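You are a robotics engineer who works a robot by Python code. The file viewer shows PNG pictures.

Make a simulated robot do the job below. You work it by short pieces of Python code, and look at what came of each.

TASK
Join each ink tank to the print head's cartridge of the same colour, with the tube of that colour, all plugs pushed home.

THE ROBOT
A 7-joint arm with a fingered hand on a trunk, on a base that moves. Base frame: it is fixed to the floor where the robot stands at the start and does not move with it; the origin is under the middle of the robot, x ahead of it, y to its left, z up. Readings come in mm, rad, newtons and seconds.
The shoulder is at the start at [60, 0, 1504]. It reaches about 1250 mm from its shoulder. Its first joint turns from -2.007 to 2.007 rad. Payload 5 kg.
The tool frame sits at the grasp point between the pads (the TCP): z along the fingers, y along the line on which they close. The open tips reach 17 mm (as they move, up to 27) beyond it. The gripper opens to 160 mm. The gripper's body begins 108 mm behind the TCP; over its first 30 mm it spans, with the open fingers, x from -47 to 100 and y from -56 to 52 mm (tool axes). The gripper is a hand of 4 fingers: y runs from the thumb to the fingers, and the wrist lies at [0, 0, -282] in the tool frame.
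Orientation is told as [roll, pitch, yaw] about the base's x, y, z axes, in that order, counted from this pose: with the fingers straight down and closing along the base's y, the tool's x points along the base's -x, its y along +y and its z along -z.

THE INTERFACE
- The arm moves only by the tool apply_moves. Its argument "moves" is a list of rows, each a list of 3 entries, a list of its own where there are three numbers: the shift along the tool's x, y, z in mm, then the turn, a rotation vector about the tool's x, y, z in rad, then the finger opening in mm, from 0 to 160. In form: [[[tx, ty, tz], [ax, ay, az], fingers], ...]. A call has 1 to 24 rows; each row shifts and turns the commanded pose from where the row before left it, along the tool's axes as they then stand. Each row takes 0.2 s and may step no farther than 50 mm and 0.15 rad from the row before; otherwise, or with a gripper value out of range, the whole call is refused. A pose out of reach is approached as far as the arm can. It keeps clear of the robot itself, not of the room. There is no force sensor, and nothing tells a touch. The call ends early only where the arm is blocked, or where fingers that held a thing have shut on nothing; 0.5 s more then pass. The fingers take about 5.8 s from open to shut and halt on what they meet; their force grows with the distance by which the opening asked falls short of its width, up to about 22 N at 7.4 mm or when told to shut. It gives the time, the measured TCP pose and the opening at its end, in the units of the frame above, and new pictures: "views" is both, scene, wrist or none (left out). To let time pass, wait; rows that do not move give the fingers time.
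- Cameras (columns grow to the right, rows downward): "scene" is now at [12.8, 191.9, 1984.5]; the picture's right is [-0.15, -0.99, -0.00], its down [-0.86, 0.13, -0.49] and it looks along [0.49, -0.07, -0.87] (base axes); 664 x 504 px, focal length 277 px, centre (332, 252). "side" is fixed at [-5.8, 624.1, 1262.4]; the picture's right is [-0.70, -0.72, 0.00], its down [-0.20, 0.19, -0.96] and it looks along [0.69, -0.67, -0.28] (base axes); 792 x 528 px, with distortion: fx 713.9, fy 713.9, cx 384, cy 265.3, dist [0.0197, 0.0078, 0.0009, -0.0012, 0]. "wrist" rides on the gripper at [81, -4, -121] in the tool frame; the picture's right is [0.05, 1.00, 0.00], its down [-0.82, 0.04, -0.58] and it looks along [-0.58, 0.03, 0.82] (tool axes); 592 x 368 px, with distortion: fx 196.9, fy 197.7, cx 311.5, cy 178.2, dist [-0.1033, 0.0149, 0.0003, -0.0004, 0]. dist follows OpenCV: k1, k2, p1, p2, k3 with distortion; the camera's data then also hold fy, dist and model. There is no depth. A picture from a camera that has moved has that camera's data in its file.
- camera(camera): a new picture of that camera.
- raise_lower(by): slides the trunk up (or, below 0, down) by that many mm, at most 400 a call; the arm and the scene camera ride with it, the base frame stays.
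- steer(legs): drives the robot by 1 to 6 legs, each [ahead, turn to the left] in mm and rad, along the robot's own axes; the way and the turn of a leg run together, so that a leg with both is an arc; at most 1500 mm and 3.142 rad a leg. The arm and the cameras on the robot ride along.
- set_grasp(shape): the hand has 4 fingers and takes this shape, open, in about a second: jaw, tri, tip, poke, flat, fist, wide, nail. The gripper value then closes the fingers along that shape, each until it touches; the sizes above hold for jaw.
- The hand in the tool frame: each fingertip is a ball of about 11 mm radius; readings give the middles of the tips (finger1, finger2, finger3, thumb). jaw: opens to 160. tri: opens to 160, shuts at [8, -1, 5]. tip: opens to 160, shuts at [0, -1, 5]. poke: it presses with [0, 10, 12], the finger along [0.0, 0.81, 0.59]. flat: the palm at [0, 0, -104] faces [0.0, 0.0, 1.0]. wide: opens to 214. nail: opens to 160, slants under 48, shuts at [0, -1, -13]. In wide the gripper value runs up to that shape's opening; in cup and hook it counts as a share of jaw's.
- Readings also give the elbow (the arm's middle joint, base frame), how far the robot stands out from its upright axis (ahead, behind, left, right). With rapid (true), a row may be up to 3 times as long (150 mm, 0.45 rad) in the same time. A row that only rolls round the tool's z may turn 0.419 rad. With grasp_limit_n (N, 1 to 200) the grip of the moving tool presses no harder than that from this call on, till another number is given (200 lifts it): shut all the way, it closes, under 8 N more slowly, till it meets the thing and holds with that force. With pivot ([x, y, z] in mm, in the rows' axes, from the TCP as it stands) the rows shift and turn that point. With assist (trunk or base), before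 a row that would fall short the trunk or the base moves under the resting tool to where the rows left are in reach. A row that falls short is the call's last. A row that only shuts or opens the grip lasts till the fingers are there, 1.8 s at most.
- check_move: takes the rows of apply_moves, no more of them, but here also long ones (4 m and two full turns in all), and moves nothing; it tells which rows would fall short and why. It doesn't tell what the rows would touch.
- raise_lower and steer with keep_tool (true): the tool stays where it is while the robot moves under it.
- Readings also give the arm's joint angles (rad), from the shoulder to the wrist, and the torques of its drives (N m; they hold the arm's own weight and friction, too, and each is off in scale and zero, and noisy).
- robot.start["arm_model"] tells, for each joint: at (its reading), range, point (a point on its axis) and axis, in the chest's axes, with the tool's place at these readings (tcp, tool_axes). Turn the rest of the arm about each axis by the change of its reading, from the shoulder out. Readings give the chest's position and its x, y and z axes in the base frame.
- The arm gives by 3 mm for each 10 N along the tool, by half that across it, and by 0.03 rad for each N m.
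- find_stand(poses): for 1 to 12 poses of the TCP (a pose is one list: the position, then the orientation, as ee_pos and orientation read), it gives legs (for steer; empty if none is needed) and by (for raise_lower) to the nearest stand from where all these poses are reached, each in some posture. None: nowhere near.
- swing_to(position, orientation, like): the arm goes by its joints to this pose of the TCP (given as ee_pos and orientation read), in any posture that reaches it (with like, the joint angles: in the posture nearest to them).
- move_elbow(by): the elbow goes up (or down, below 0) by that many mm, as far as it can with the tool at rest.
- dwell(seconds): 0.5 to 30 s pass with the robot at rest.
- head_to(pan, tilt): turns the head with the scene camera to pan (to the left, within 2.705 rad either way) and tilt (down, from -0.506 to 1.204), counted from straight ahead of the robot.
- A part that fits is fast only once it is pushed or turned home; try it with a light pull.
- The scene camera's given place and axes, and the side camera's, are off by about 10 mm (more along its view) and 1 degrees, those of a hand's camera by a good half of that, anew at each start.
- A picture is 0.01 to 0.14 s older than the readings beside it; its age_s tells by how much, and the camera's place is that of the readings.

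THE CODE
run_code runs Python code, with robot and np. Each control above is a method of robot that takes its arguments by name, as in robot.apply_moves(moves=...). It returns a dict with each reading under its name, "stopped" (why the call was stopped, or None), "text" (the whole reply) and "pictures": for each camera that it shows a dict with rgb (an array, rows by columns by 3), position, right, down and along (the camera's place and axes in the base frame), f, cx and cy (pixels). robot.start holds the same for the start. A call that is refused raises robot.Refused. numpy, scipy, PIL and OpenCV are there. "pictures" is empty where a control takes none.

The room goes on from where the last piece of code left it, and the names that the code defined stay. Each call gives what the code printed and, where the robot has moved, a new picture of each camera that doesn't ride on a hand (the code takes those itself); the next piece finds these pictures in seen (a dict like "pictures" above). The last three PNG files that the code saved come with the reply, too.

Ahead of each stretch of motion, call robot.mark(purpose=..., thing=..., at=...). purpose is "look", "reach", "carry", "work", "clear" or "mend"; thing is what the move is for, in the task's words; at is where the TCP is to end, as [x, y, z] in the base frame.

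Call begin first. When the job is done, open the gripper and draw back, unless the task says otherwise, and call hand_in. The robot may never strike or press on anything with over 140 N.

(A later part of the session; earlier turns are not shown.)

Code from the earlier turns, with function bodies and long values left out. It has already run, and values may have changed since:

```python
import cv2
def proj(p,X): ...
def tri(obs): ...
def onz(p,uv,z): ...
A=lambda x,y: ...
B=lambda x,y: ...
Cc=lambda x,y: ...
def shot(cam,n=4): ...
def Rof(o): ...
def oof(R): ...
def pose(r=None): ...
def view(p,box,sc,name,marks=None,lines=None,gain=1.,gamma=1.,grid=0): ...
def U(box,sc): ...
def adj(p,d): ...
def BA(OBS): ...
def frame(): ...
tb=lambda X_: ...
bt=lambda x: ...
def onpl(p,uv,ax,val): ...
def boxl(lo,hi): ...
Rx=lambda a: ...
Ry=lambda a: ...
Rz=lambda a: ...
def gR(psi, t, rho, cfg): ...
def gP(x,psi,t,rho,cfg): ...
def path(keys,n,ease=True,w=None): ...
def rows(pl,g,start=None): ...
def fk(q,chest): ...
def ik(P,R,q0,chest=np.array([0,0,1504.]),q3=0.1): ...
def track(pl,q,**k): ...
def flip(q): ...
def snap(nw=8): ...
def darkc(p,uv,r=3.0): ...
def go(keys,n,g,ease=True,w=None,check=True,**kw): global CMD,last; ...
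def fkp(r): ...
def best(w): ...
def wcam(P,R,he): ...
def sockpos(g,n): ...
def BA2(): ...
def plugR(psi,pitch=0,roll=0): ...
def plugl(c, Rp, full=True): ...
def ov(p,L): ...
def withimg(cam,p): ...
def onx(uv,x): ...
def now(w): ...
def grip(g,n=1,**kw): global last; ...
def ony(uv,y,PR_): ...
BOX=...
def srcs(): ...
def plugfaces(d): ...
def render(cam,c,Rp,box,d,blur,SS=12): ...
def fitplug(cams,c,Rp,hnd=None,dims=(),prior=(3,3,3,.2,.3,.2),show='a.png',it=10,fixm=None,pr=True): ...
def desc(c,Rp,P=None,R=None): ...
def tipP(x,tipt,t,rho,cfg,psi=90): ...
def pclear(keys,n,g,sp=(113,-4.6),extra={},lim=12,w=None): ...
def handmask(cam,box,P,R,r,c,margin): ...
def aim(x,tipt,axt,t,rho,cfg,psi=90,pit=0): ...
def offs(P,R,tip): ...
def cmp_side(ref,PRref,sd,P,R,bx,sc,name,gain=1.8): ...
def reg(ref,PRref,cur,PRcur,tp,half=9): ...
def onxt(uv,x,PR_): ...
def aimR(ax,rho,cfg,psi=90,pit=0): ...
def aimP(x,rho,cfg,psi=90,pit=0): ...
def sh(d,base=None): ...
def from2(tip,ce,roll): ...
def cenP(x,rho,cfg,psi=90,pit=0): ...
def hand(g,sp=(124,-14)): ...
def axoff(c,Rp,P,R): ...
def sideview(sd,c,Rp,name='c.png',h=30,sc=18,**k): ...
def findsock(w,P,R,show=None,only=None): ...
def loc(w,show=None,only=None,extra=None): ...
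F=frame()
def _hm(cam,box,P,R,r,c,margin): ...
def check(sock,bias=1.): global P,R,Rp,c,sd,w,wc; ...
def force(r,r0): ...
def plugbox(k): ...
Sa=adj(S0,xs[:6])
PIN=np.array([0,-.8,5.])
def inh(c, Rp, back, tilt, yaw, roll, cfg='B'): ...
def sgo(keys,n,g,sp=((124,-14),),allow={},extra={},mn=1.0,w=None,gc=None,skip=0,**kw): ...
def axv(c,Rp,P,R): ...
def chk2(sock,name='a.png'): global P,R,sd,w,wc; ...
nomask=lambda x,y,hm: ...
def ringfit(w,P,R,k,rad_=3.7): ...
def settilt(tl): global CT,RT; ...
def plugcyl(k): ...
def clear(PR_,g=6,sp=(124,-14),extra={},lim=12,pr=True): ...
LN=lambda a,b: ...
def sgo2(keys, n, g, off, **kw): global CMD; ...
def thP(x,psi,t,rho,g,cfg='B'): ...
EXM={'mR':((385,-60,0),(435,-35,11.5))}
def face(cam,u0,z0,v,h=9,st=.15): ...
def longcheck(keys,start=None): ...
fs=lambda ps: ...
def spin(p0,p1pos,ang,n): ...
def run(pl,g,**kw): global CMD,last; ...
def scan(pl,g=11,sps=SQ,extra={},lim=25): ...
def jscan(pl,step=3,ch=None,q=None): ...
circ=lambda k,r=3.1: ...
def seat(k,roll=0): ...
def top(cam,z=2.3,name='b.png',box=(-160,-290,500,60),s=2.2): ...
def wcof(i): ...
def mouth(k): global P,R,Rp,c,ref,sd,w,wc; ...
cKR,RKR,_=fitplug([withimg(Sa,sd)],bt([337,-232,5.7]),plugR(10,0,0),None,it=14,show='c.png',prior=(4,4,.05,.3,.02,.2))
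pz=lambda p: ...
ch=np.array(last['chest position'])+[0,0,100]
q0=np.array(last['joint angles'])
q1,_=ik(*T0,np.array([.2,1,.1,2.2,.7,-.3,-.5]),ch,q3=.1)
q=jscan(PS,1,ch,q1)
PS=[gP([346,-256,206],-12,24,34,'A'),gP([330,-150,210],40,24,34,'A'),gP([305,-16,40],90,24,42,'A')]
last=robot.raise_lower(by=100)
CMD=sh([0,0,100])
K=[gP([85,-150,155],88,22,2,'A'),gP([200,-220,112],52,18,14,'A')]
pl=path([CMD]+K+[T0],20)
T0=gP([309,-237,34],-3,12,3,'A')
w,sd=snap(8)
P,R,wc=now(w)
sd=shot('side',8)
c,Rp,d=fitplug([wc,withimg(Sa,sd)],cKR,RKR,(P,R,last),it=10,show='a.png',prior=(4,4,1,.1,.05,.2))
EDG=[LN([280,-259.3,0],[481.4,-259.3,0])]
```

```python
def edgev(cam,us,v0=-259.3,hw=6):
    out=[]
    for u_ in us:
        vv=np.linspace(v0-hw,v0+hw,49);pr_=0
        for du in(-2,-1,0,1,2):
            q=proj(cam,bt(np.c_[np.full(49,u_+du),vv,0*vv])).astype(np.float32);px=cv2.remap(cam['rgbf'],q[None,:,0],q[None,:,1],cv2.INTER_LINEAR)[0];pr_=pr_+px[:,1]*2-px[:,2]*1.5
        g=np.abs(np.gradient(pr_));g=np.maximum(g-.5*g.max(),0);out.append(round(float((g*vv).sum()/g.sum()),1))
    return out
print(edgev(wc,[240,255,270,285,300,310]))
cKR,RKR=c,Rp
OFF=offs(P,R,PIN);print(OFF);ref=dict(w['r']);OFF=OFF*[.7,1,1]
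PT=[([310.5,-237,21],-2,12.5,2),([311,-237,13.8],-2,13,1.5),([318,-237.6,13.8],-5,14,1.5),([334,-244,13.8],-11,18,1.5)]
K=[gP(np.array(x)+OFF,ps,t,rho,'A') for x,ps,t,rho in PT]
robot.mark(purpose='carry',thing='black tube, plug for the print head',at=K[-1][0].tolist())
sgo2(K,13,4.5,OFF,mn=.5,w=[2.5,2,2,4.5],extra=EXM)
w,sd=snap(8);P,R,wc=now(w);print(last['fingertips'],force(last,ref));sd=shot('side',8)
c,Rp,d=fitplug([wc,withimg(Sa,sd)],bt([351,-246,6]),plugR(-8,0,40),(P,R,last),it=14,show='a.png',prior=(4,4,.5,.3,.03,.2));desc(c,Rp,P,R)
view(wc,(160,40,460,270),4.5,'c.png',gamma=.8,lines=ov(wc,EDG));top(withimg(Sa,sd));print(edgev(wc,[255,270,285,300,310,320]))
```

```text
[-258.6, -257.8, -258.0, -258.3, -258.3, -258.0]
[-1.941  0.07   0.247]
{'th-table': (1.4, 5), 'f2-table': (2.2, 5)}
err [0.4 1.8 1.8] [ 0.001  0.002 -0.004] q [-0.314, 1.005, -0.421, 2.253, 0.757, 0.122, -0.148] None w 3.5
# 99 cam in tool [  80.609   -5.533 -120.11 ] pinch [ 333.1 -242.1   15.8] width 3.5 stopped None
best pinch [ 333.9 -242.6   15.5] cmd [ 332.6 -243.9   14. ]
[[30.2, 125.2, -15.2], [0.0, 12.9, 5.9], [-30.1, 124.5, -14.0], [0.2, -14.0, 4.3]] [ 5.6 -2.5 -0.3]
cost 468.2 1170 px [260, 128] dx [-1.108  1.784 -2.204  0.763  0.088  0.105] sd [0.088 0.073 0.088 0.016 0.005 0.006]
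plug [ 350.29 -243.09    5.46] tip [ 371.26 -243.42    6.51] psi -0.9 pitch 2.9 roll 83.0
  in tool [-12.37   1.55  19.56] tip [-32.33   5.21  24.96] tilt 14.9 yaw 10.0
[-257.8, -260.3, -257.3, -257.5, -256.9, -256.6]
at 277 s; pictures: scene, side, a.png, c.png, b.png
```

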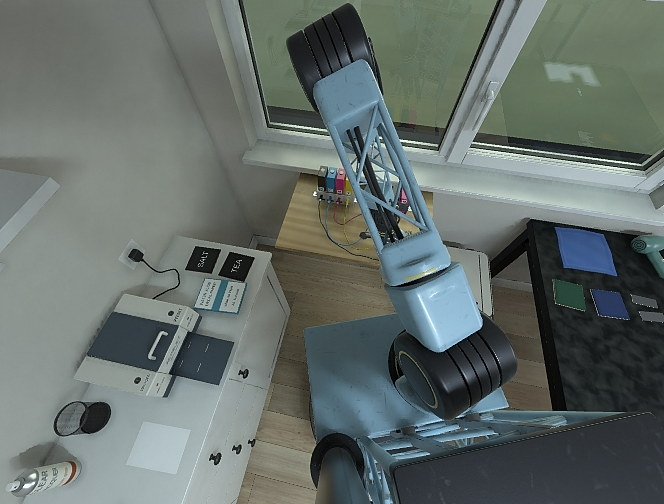

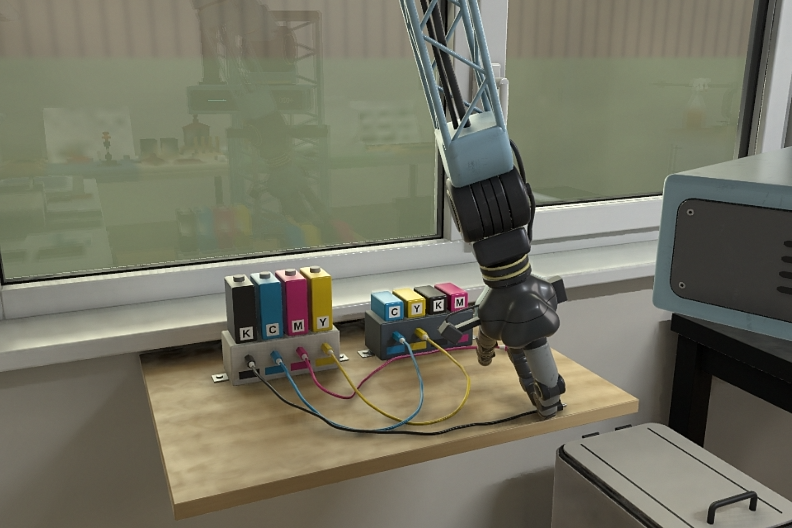

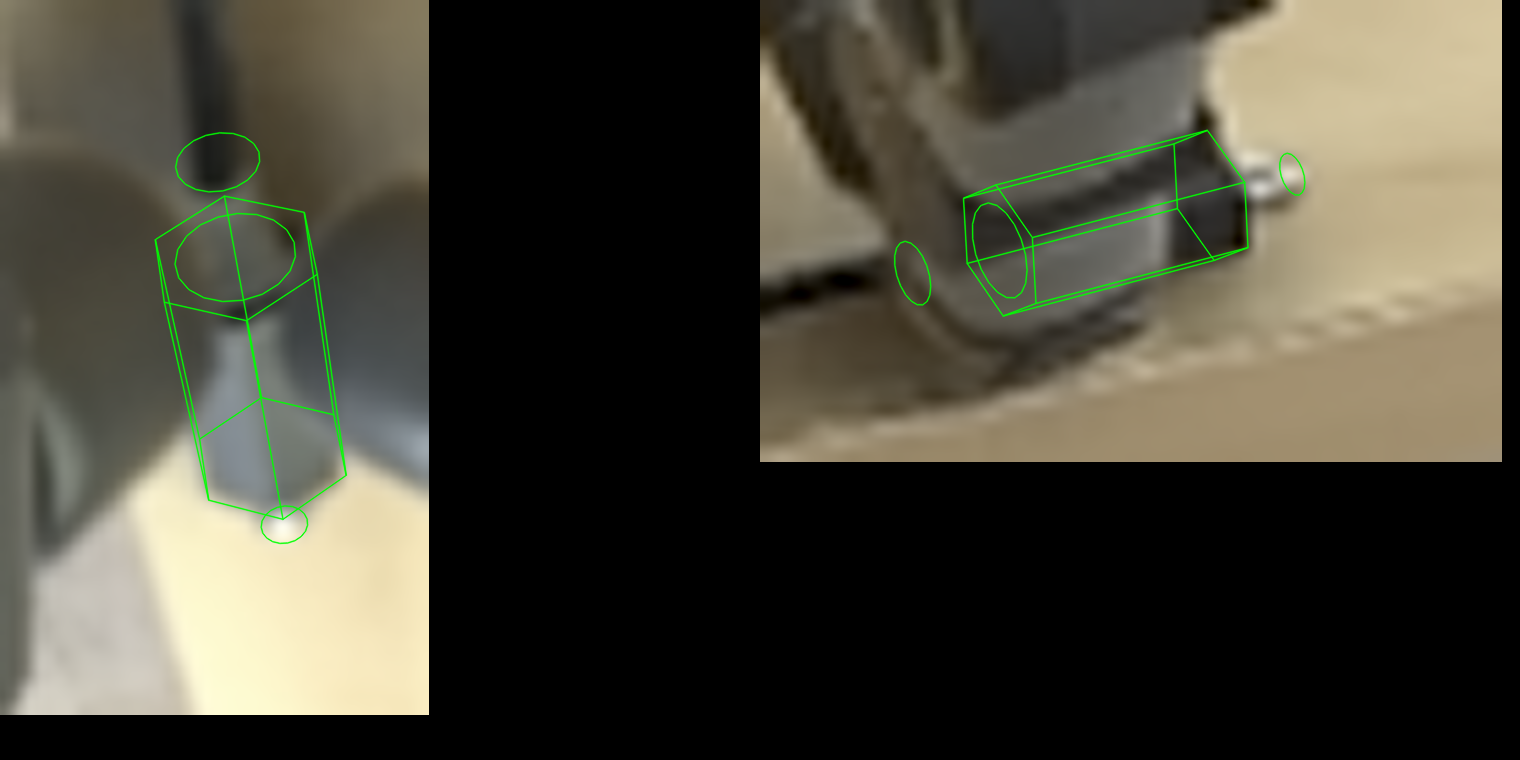

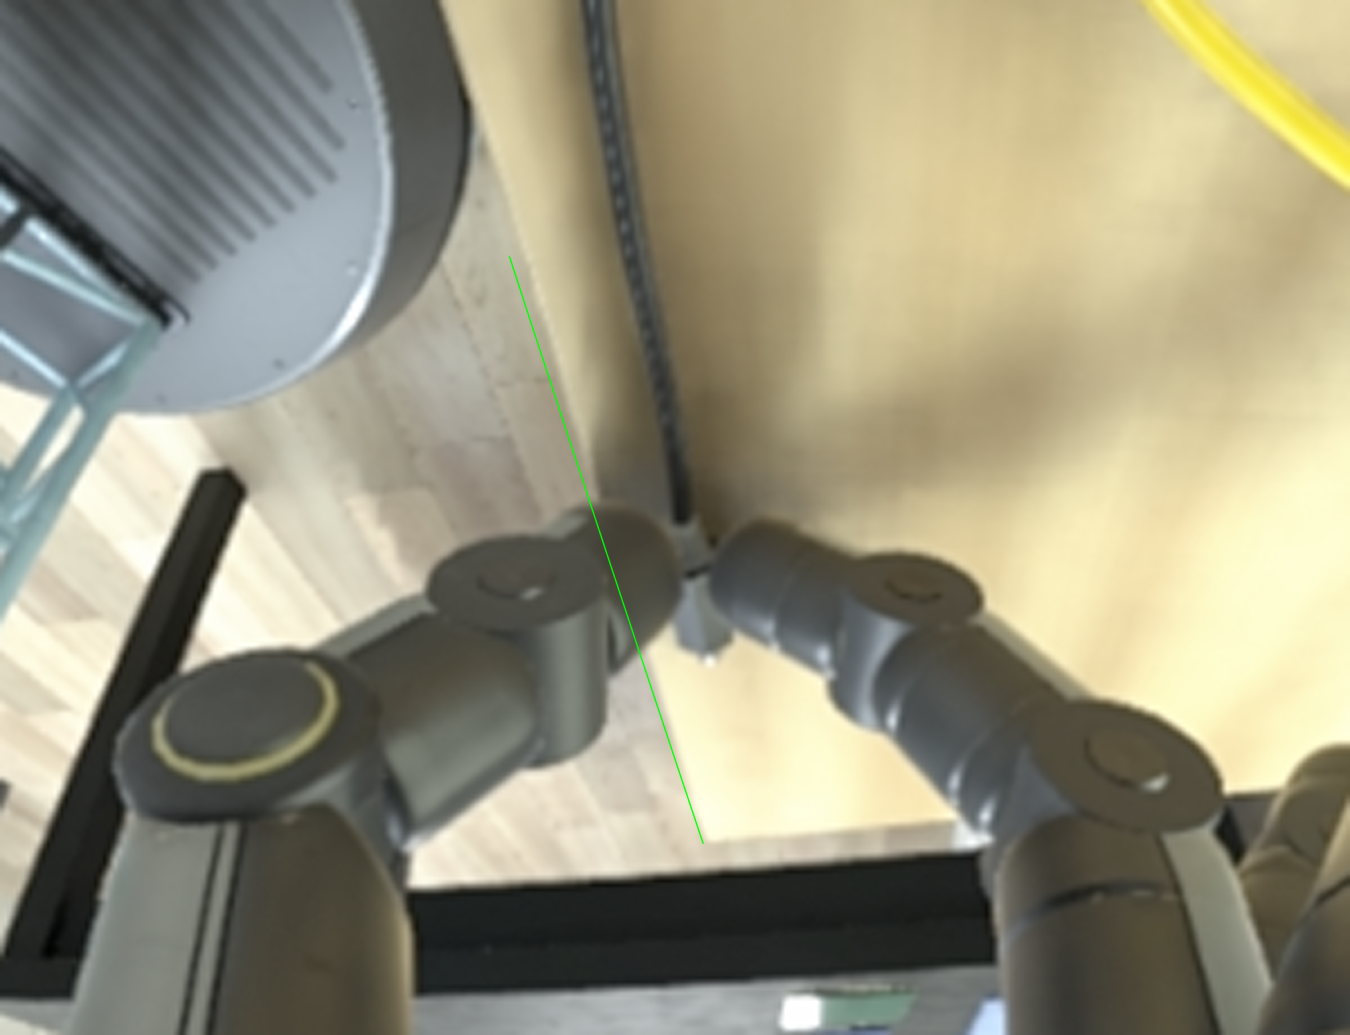

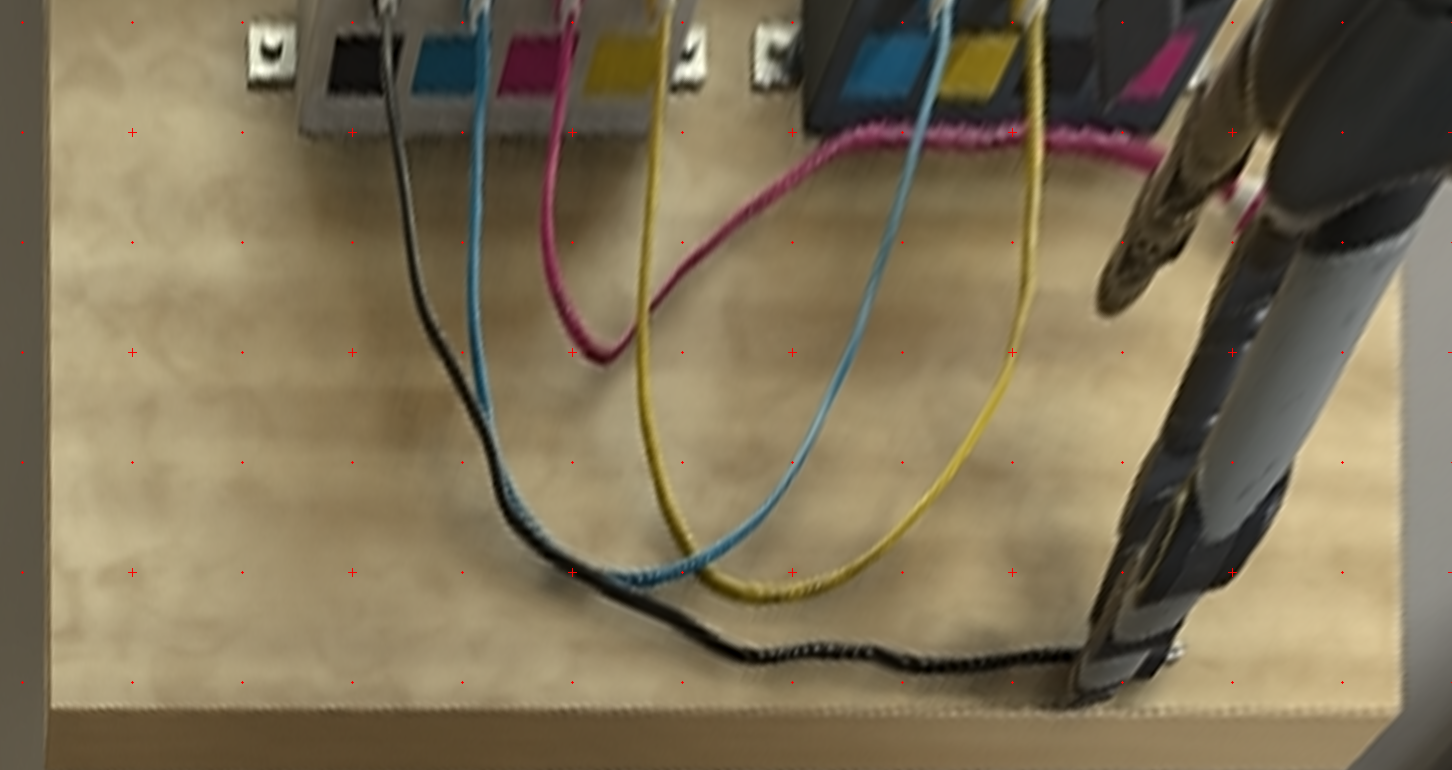

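```python
BOX['table']=((-138,-257.8,-20),(481.5,180,0.0))
OFF=offs(P,R,PIN);print(OFF)
OFF=np.array([-1.3,-1.0,-1.0])
K=[gP(np.array([342,-250.4,14.3])+OFF,-13,20,3,'A')]
robot.mark(purpose='carry',thing='black tube, plug for the print head',at=K[-1][0].tolist())
sgo2(K,6,4.5,OFF,mn=.5,extra=EXM)
w,sd=snap(8);P,R,wc=now(w);print(last['fingertips'],force(last,ref));sd=shot('side',8)
c,Rp,d=fitplug([wc,withimg(Sa,sd)],bt([358,-251,6]),plugR(-5,0,25),(P,R,last),it=14,show='a.png',prior=(4,4,.5,.3,.03,.2));desc(c,Rp,P,R)
EDG=[LN([280,-257.8,0],[481.4,-257.8,0])]
view(wc,(230,80,400,230),7,'c.png',gamma=.8,lines=ov(wc,EDG));top(withimg(Sa,sd));print(edgev(wc,[285,300,310,320,410,420,430]))
```

```text
[-1.223 -1.328 -1.434]
{'f2-table': (3.1, 4), 'th-table': (2.3, 1)}
err [-0.3  0.2  1. ] [ 0.001  0.002 -0.001] q [-0.356, 1.028, -0.447, 2.265, 0.785, 0.112, -0.106] None w 4.3
# 100 cam in tool [  80.412   -3.5   -120.15 ] pinch [ 340.4 -251.2   14.3] width 4.3 stopped None
best pinch [ 341.2 -251.    14.3] cmd [ 340.7 -251.4   13.3]
[[30.2, 125.2, -15.2], [0.1, 13.9, 7.3], [-30.1, 124.5, -14.0], [0.4, -16.5, 4.3]] [ 3.2 -2.8  4.8]
cost 463.0 1314 px [310, 126] dx [ 0.11  -0.914 -0.062 -0.21  -0.027 -0.036] sd [0.086 0.064 0.088 0.019 0.005 0.005]
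plug [ 358.04 -251.81    5.56] tip [ 378.86 -254.52    5.85] psi -7.4 pitch 0.8 roll 13.0
  in tool [-12.59   1.74  19.01] tip [-32.31   3.8   25.95] tilt 19.3 yaw 5.6
[-258.4, -258.3, -257.9, -258.1, -258.1, -258.3, -258.4]
at 279 s; pictures: scene, side, a.png, c.png, b.png
```

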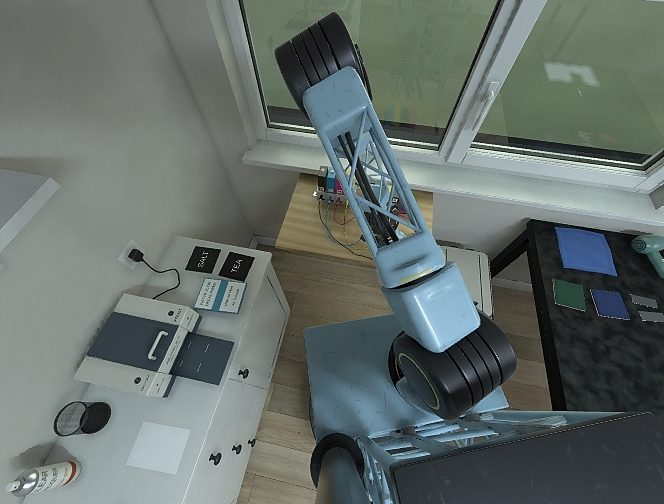

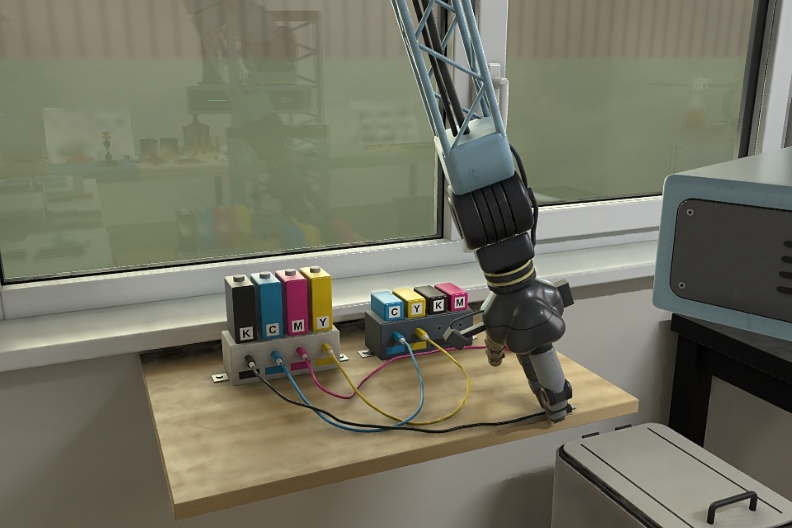

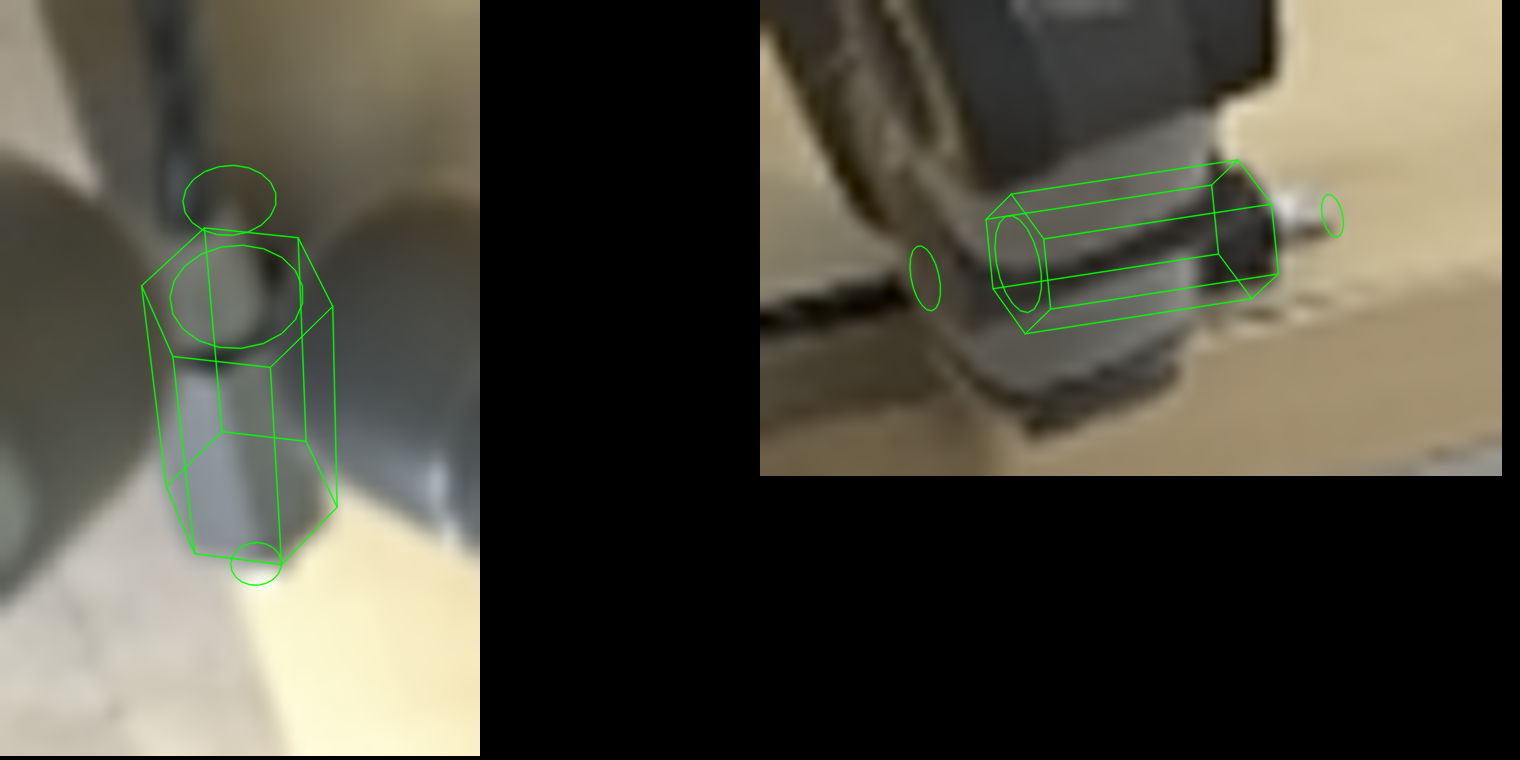

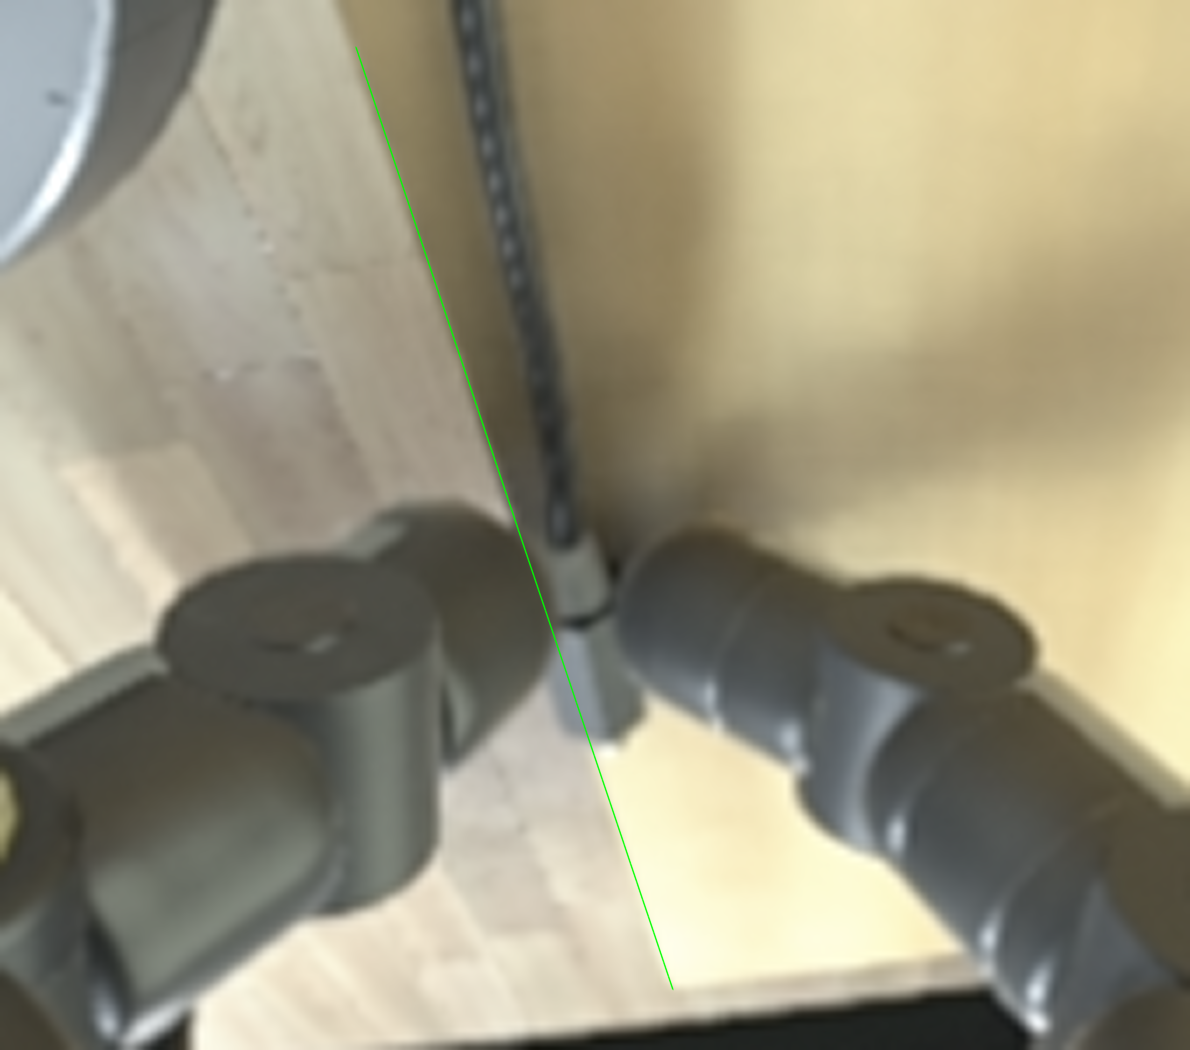

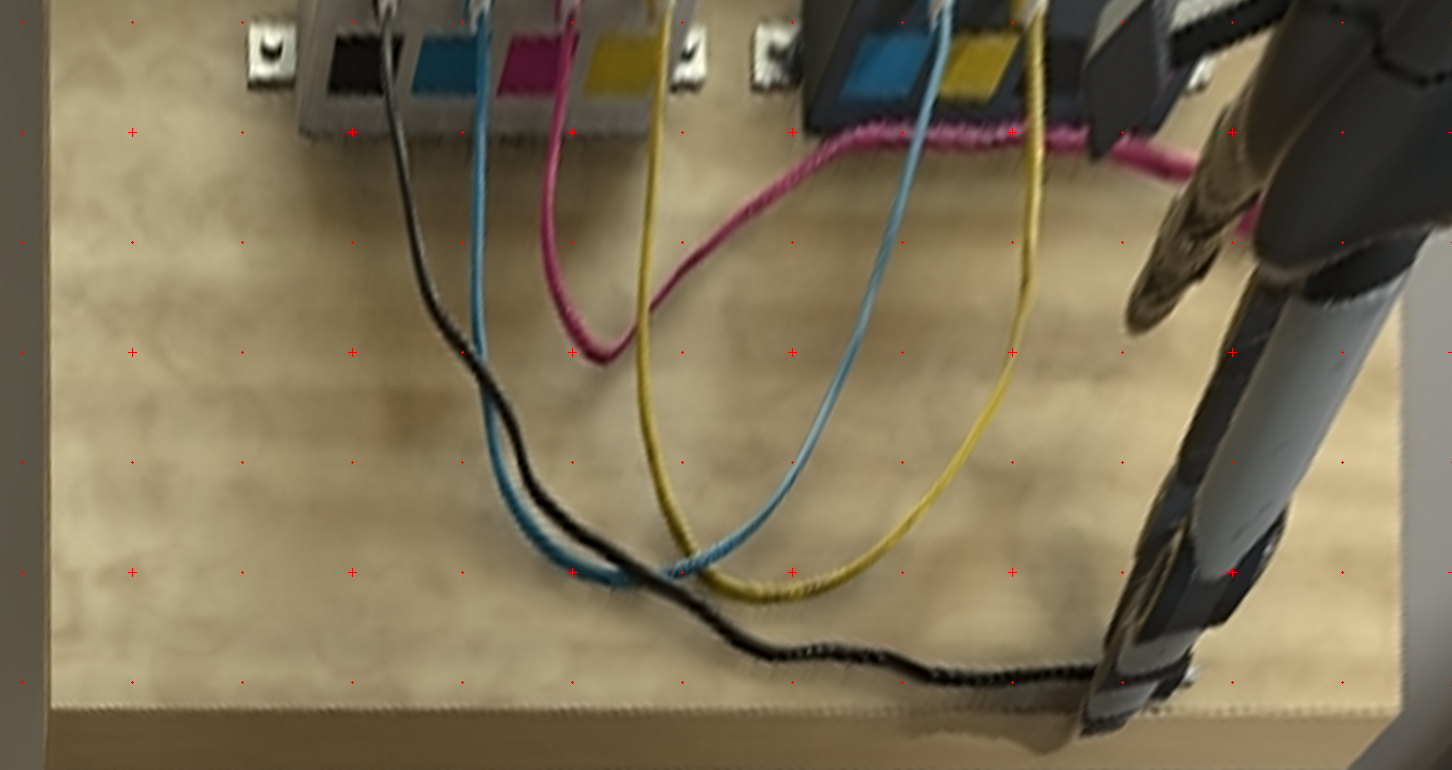

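```python
c,Rp,d=fitplug([wc],bt([358.3,-253.4,6.4]),plugR(-1,0,29),(P,R,last),it=14,show='a.png',prior=(4,4,.1,.3,.01,.2));desc(c,Rp,P,R)
BOX['table']=((-138,-258.2,-20),(481.5,180,0.0))
for rho in(20,24,35,45,50):
    for g in(17,7):
        T=inh(c,plugR(-1,0,0),5,24,0,rho,'A');print(rho,g,clear(T,g,pr=False),end=' | ')
    print()
```

```text
cost 85.8 939 px [311] dx [-1.722  0.64   0.054 -0.097 -0.018 -0.008] sd [0.212 0.13  0.095 0.017 0.004 0.005]
plug [ 356.59 -252.84    6.76] tip [ 377.57 -253.52    7.03] psi -1.9 pitch 0.7 roll 23.4
  in tool [-11.91   0.48  17.42] tip [-31.3    4.55  24.38] tilt 19.4 yaw 11.2
20 17 {'f2-table': 1.8, 'th-table': 1.3} | 20 7 {'f2-table': 0.1, 'th-table': -3.1} | 
24 17 {'f2-table': 3.2, 'th-table': 0.8} | 24 7 {'f2-table': 1.1, 'th-table': -3.7} | 
35 17 {'f2-table': 6.7, 'th-table': -1.0} | 35 7 {'f2-table': 3.8, 'th-table': -5.1} | 
45 17 {'f2-table': 9.5, 'th-table': -3.2} | 45 7 {'f2-table': 5.9, 'th-table': -6.7} | 
50 17 {'f2-table': 10.7, 'th-table': -4.5} | 50 7 {'f2-table': 6.9, 'th-table': -7.7} |
at 279 s; pictures: a.png
```

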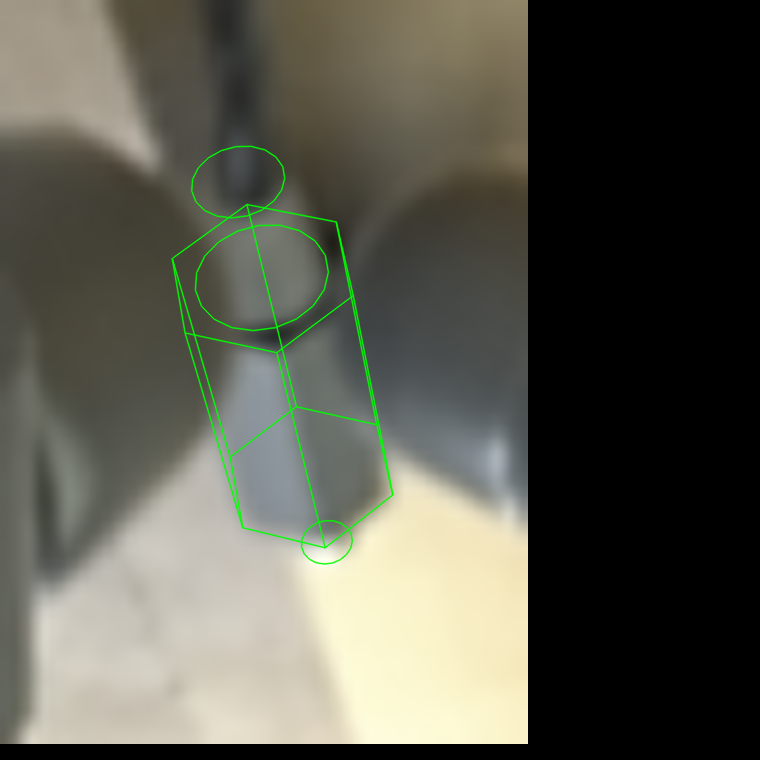

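```python
OFF=np.array([-.6,-.4,-.7]);cKR,RKR=c,Rp
K=[gP(np.array(x)+OFF,ps,t,rho,'A') for x,ps,t,rho in(([341.8,-252,15],-12,20,4),([347,-255,13.5],-6,21,14),([351.3,-255.2,7.4],-2,22,21))]
robot.mark(purpose='reach',thing='black tube, plug for the print head',at=K[-1][0].tolist())
sgo2(K,11,21,OFF,mn=.5,extra=EXM,w=[2.5,3.5,3])
w,sd=snap(8);P,R,wc=now(w);print(last['fingertips'],force(last,ref));sd=shot('side',8)
c,Rp,d=fitplug([wc,withimg(Sa,sd)],cKR,RKR,(P,R,last),it=14,show='a.png',prior=(4,4,.1,.3,.02,.2));desc(c,Rp,P,R);axoff(c,Rp,P,R)
EDG=[LN([290,-258.2,0],[481.4,-258.2,0])]
view(wc,(230,80,400,230),7,'c.png',gamma=.8,lines=ov(wc,EDG));print(edgev(wc,[300,310,320,330,410,420,430]))
```

```text
{'f2-table': (3.4, 0), 'th-table': (5.5, 10)}
err [0.7 0.5 0.2] [0.005 0.002 0.001] q [-0.227, 1.054, -0.188, 2.431, 0.707, -0.548, -0.031] None w 21.5
# 101 cam in tool [  80.353   -3.985 -121.256] pinch [ 351.4 -255.1    6.9] width 21.5 stopped None
best pinch [ 351.7 -255.3    7.3] cmd [ 350.7 -255.6    6.7]
[[30.2, 125.2, -15.2], [0.0, 21.3, 5.5], [-30.1, 124.5, -14.0], [-1.0, -24.2, 3.6]] [-1.7 -4.2 11.1]
cost 801.4 2484 px [691, 135] dx [ 0.882 -0.194 -0.266  0.181 -0.003 -0.019] sd [0.063 0.02  0.051 0.007 0.003 0.002]
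plug [ 357.47 -252.94    6.45] tip [ 378.44 -254.01    6.59] psi -2.9 pitch 0.4 roll 33.8
  in tool [-4.66  1.32  8.69] tip [-24.25   1.1   16.25] tilt 21.1 yaw -0.6
  pinch is 5.6 behind the middle; plug axis -1.7 deeper (+) than the pads; side 1.8
[-262.7, -262.3, -261.0, -260.6, -264.1, -263.9, -263.7]
at 281 s; pictures: scene, side, a.png, c.png
```

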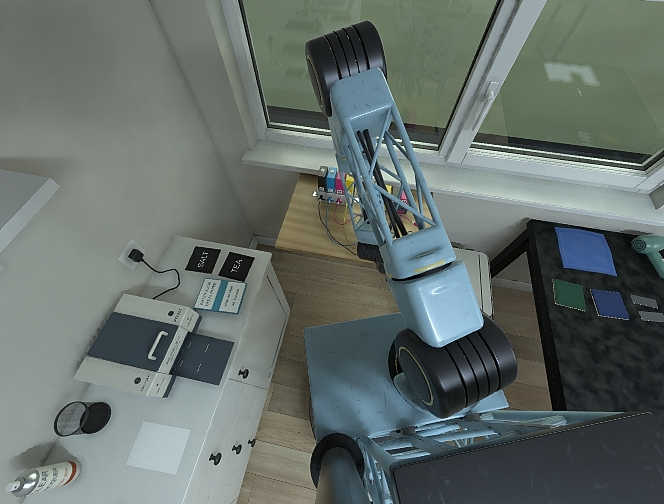

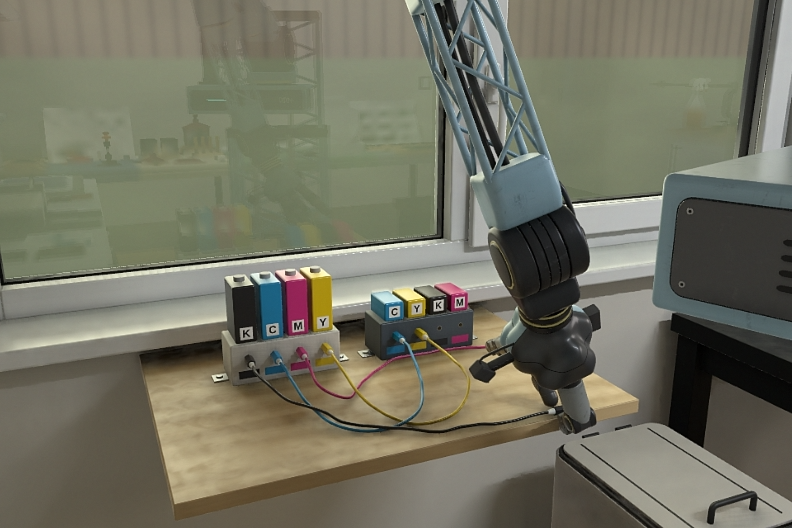

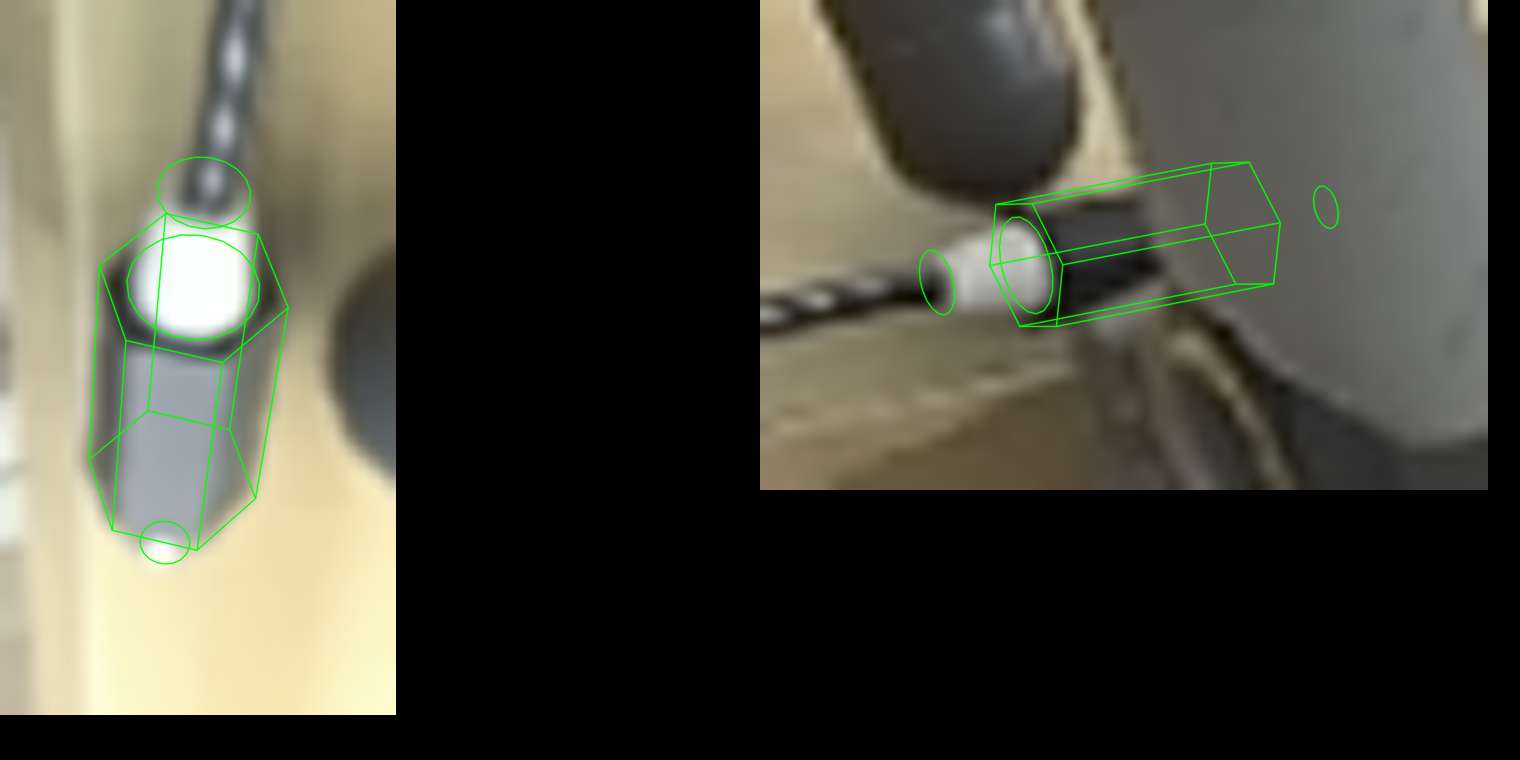

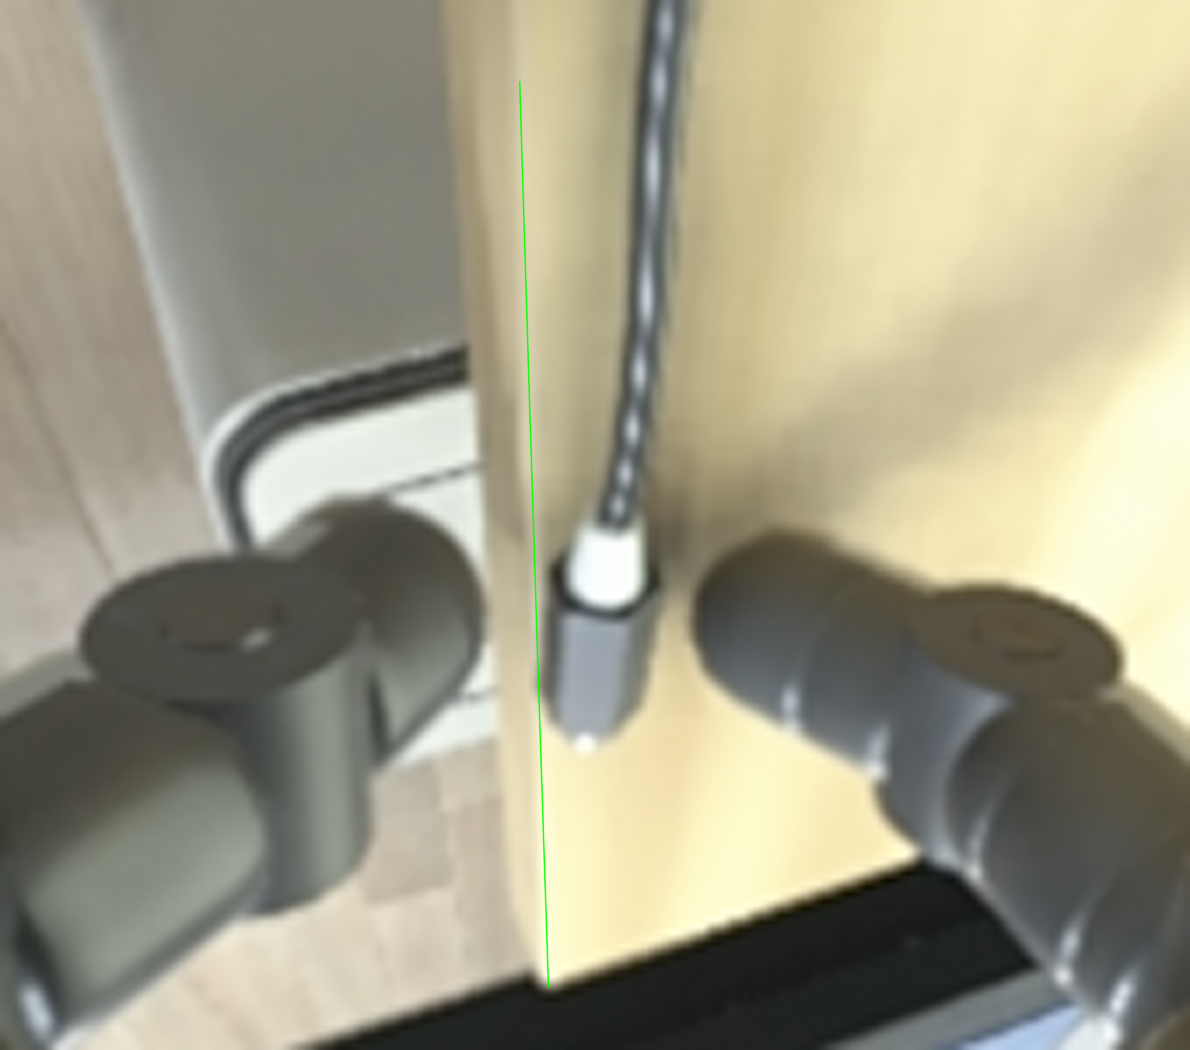

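```python
ref=dict(w['r'])
T=sh([.3,-.3,-.7]);rw=rows([T],7.5,CMD)+[[[0,0,0],[0,0,0],7.5]];last=robot.apply_moves(moves=rw);CMD=T
w,sd=snap(8);P,R,wc=now(w);print(last['fingertips'],force(last,ref));sd=shot('side',8)
c,Rp,d=fitplug([wc,withimg(Sa,sd)],c+F@[0,-2,0],Rp,(P,R,last),it=14,show='a.png',prior=(.5,4,1,.3,.03,.2));desc(c,Rp,P,R);axoff(c,Rp,P,R)
print('hex vs pinch',np.degrees(np.arctan2((R.T@Rp)[1,2],(R.T@Rp)[1,1]))%60)
view(wc,(230,80,400,230),7,'c.png',gamma=.8);
```

```text
# 102 cam in tool [  81.429   -4.122 -119.927] pinch [ 351.6 -255.1    7.1] width 12.4 stopped None
best pinch [ 352.2 -255.4    7.1] cmd [ 351.  -255.9    6. ]
[[30.5, 107.8, -2.0], [-0.1, 16.6, 5.2], [-30.2, 106.8, -1.1], [0.4, -13.4, 2.6]] [ 2.8 -0.5 -9.8]
cost 488.3 1572 px [457, 65] dx [ 0.055  1.571 -0.978 -0.212 -0.004 -0.038] sd [0.14  0.044 0.104 0.012 0.003 0.003]
plug [ 357.62 -253.09    6.51] tip [ 378.54 -254.9     6.35] psi -4.9 pitch -0.4 roll 21.7
  in tool [-4.37  1.37  8.31] tip [-23.92   0.34  15.89] tilt 21.2 yaw -2.8
  pinch is 5.3 behind the middle; plug axis -1.4 deeper (+) than the pads; side -1.2
hex vs pinch 59.66204291701901
at 283 s; pictures: scene, side, a.png, c.png
```

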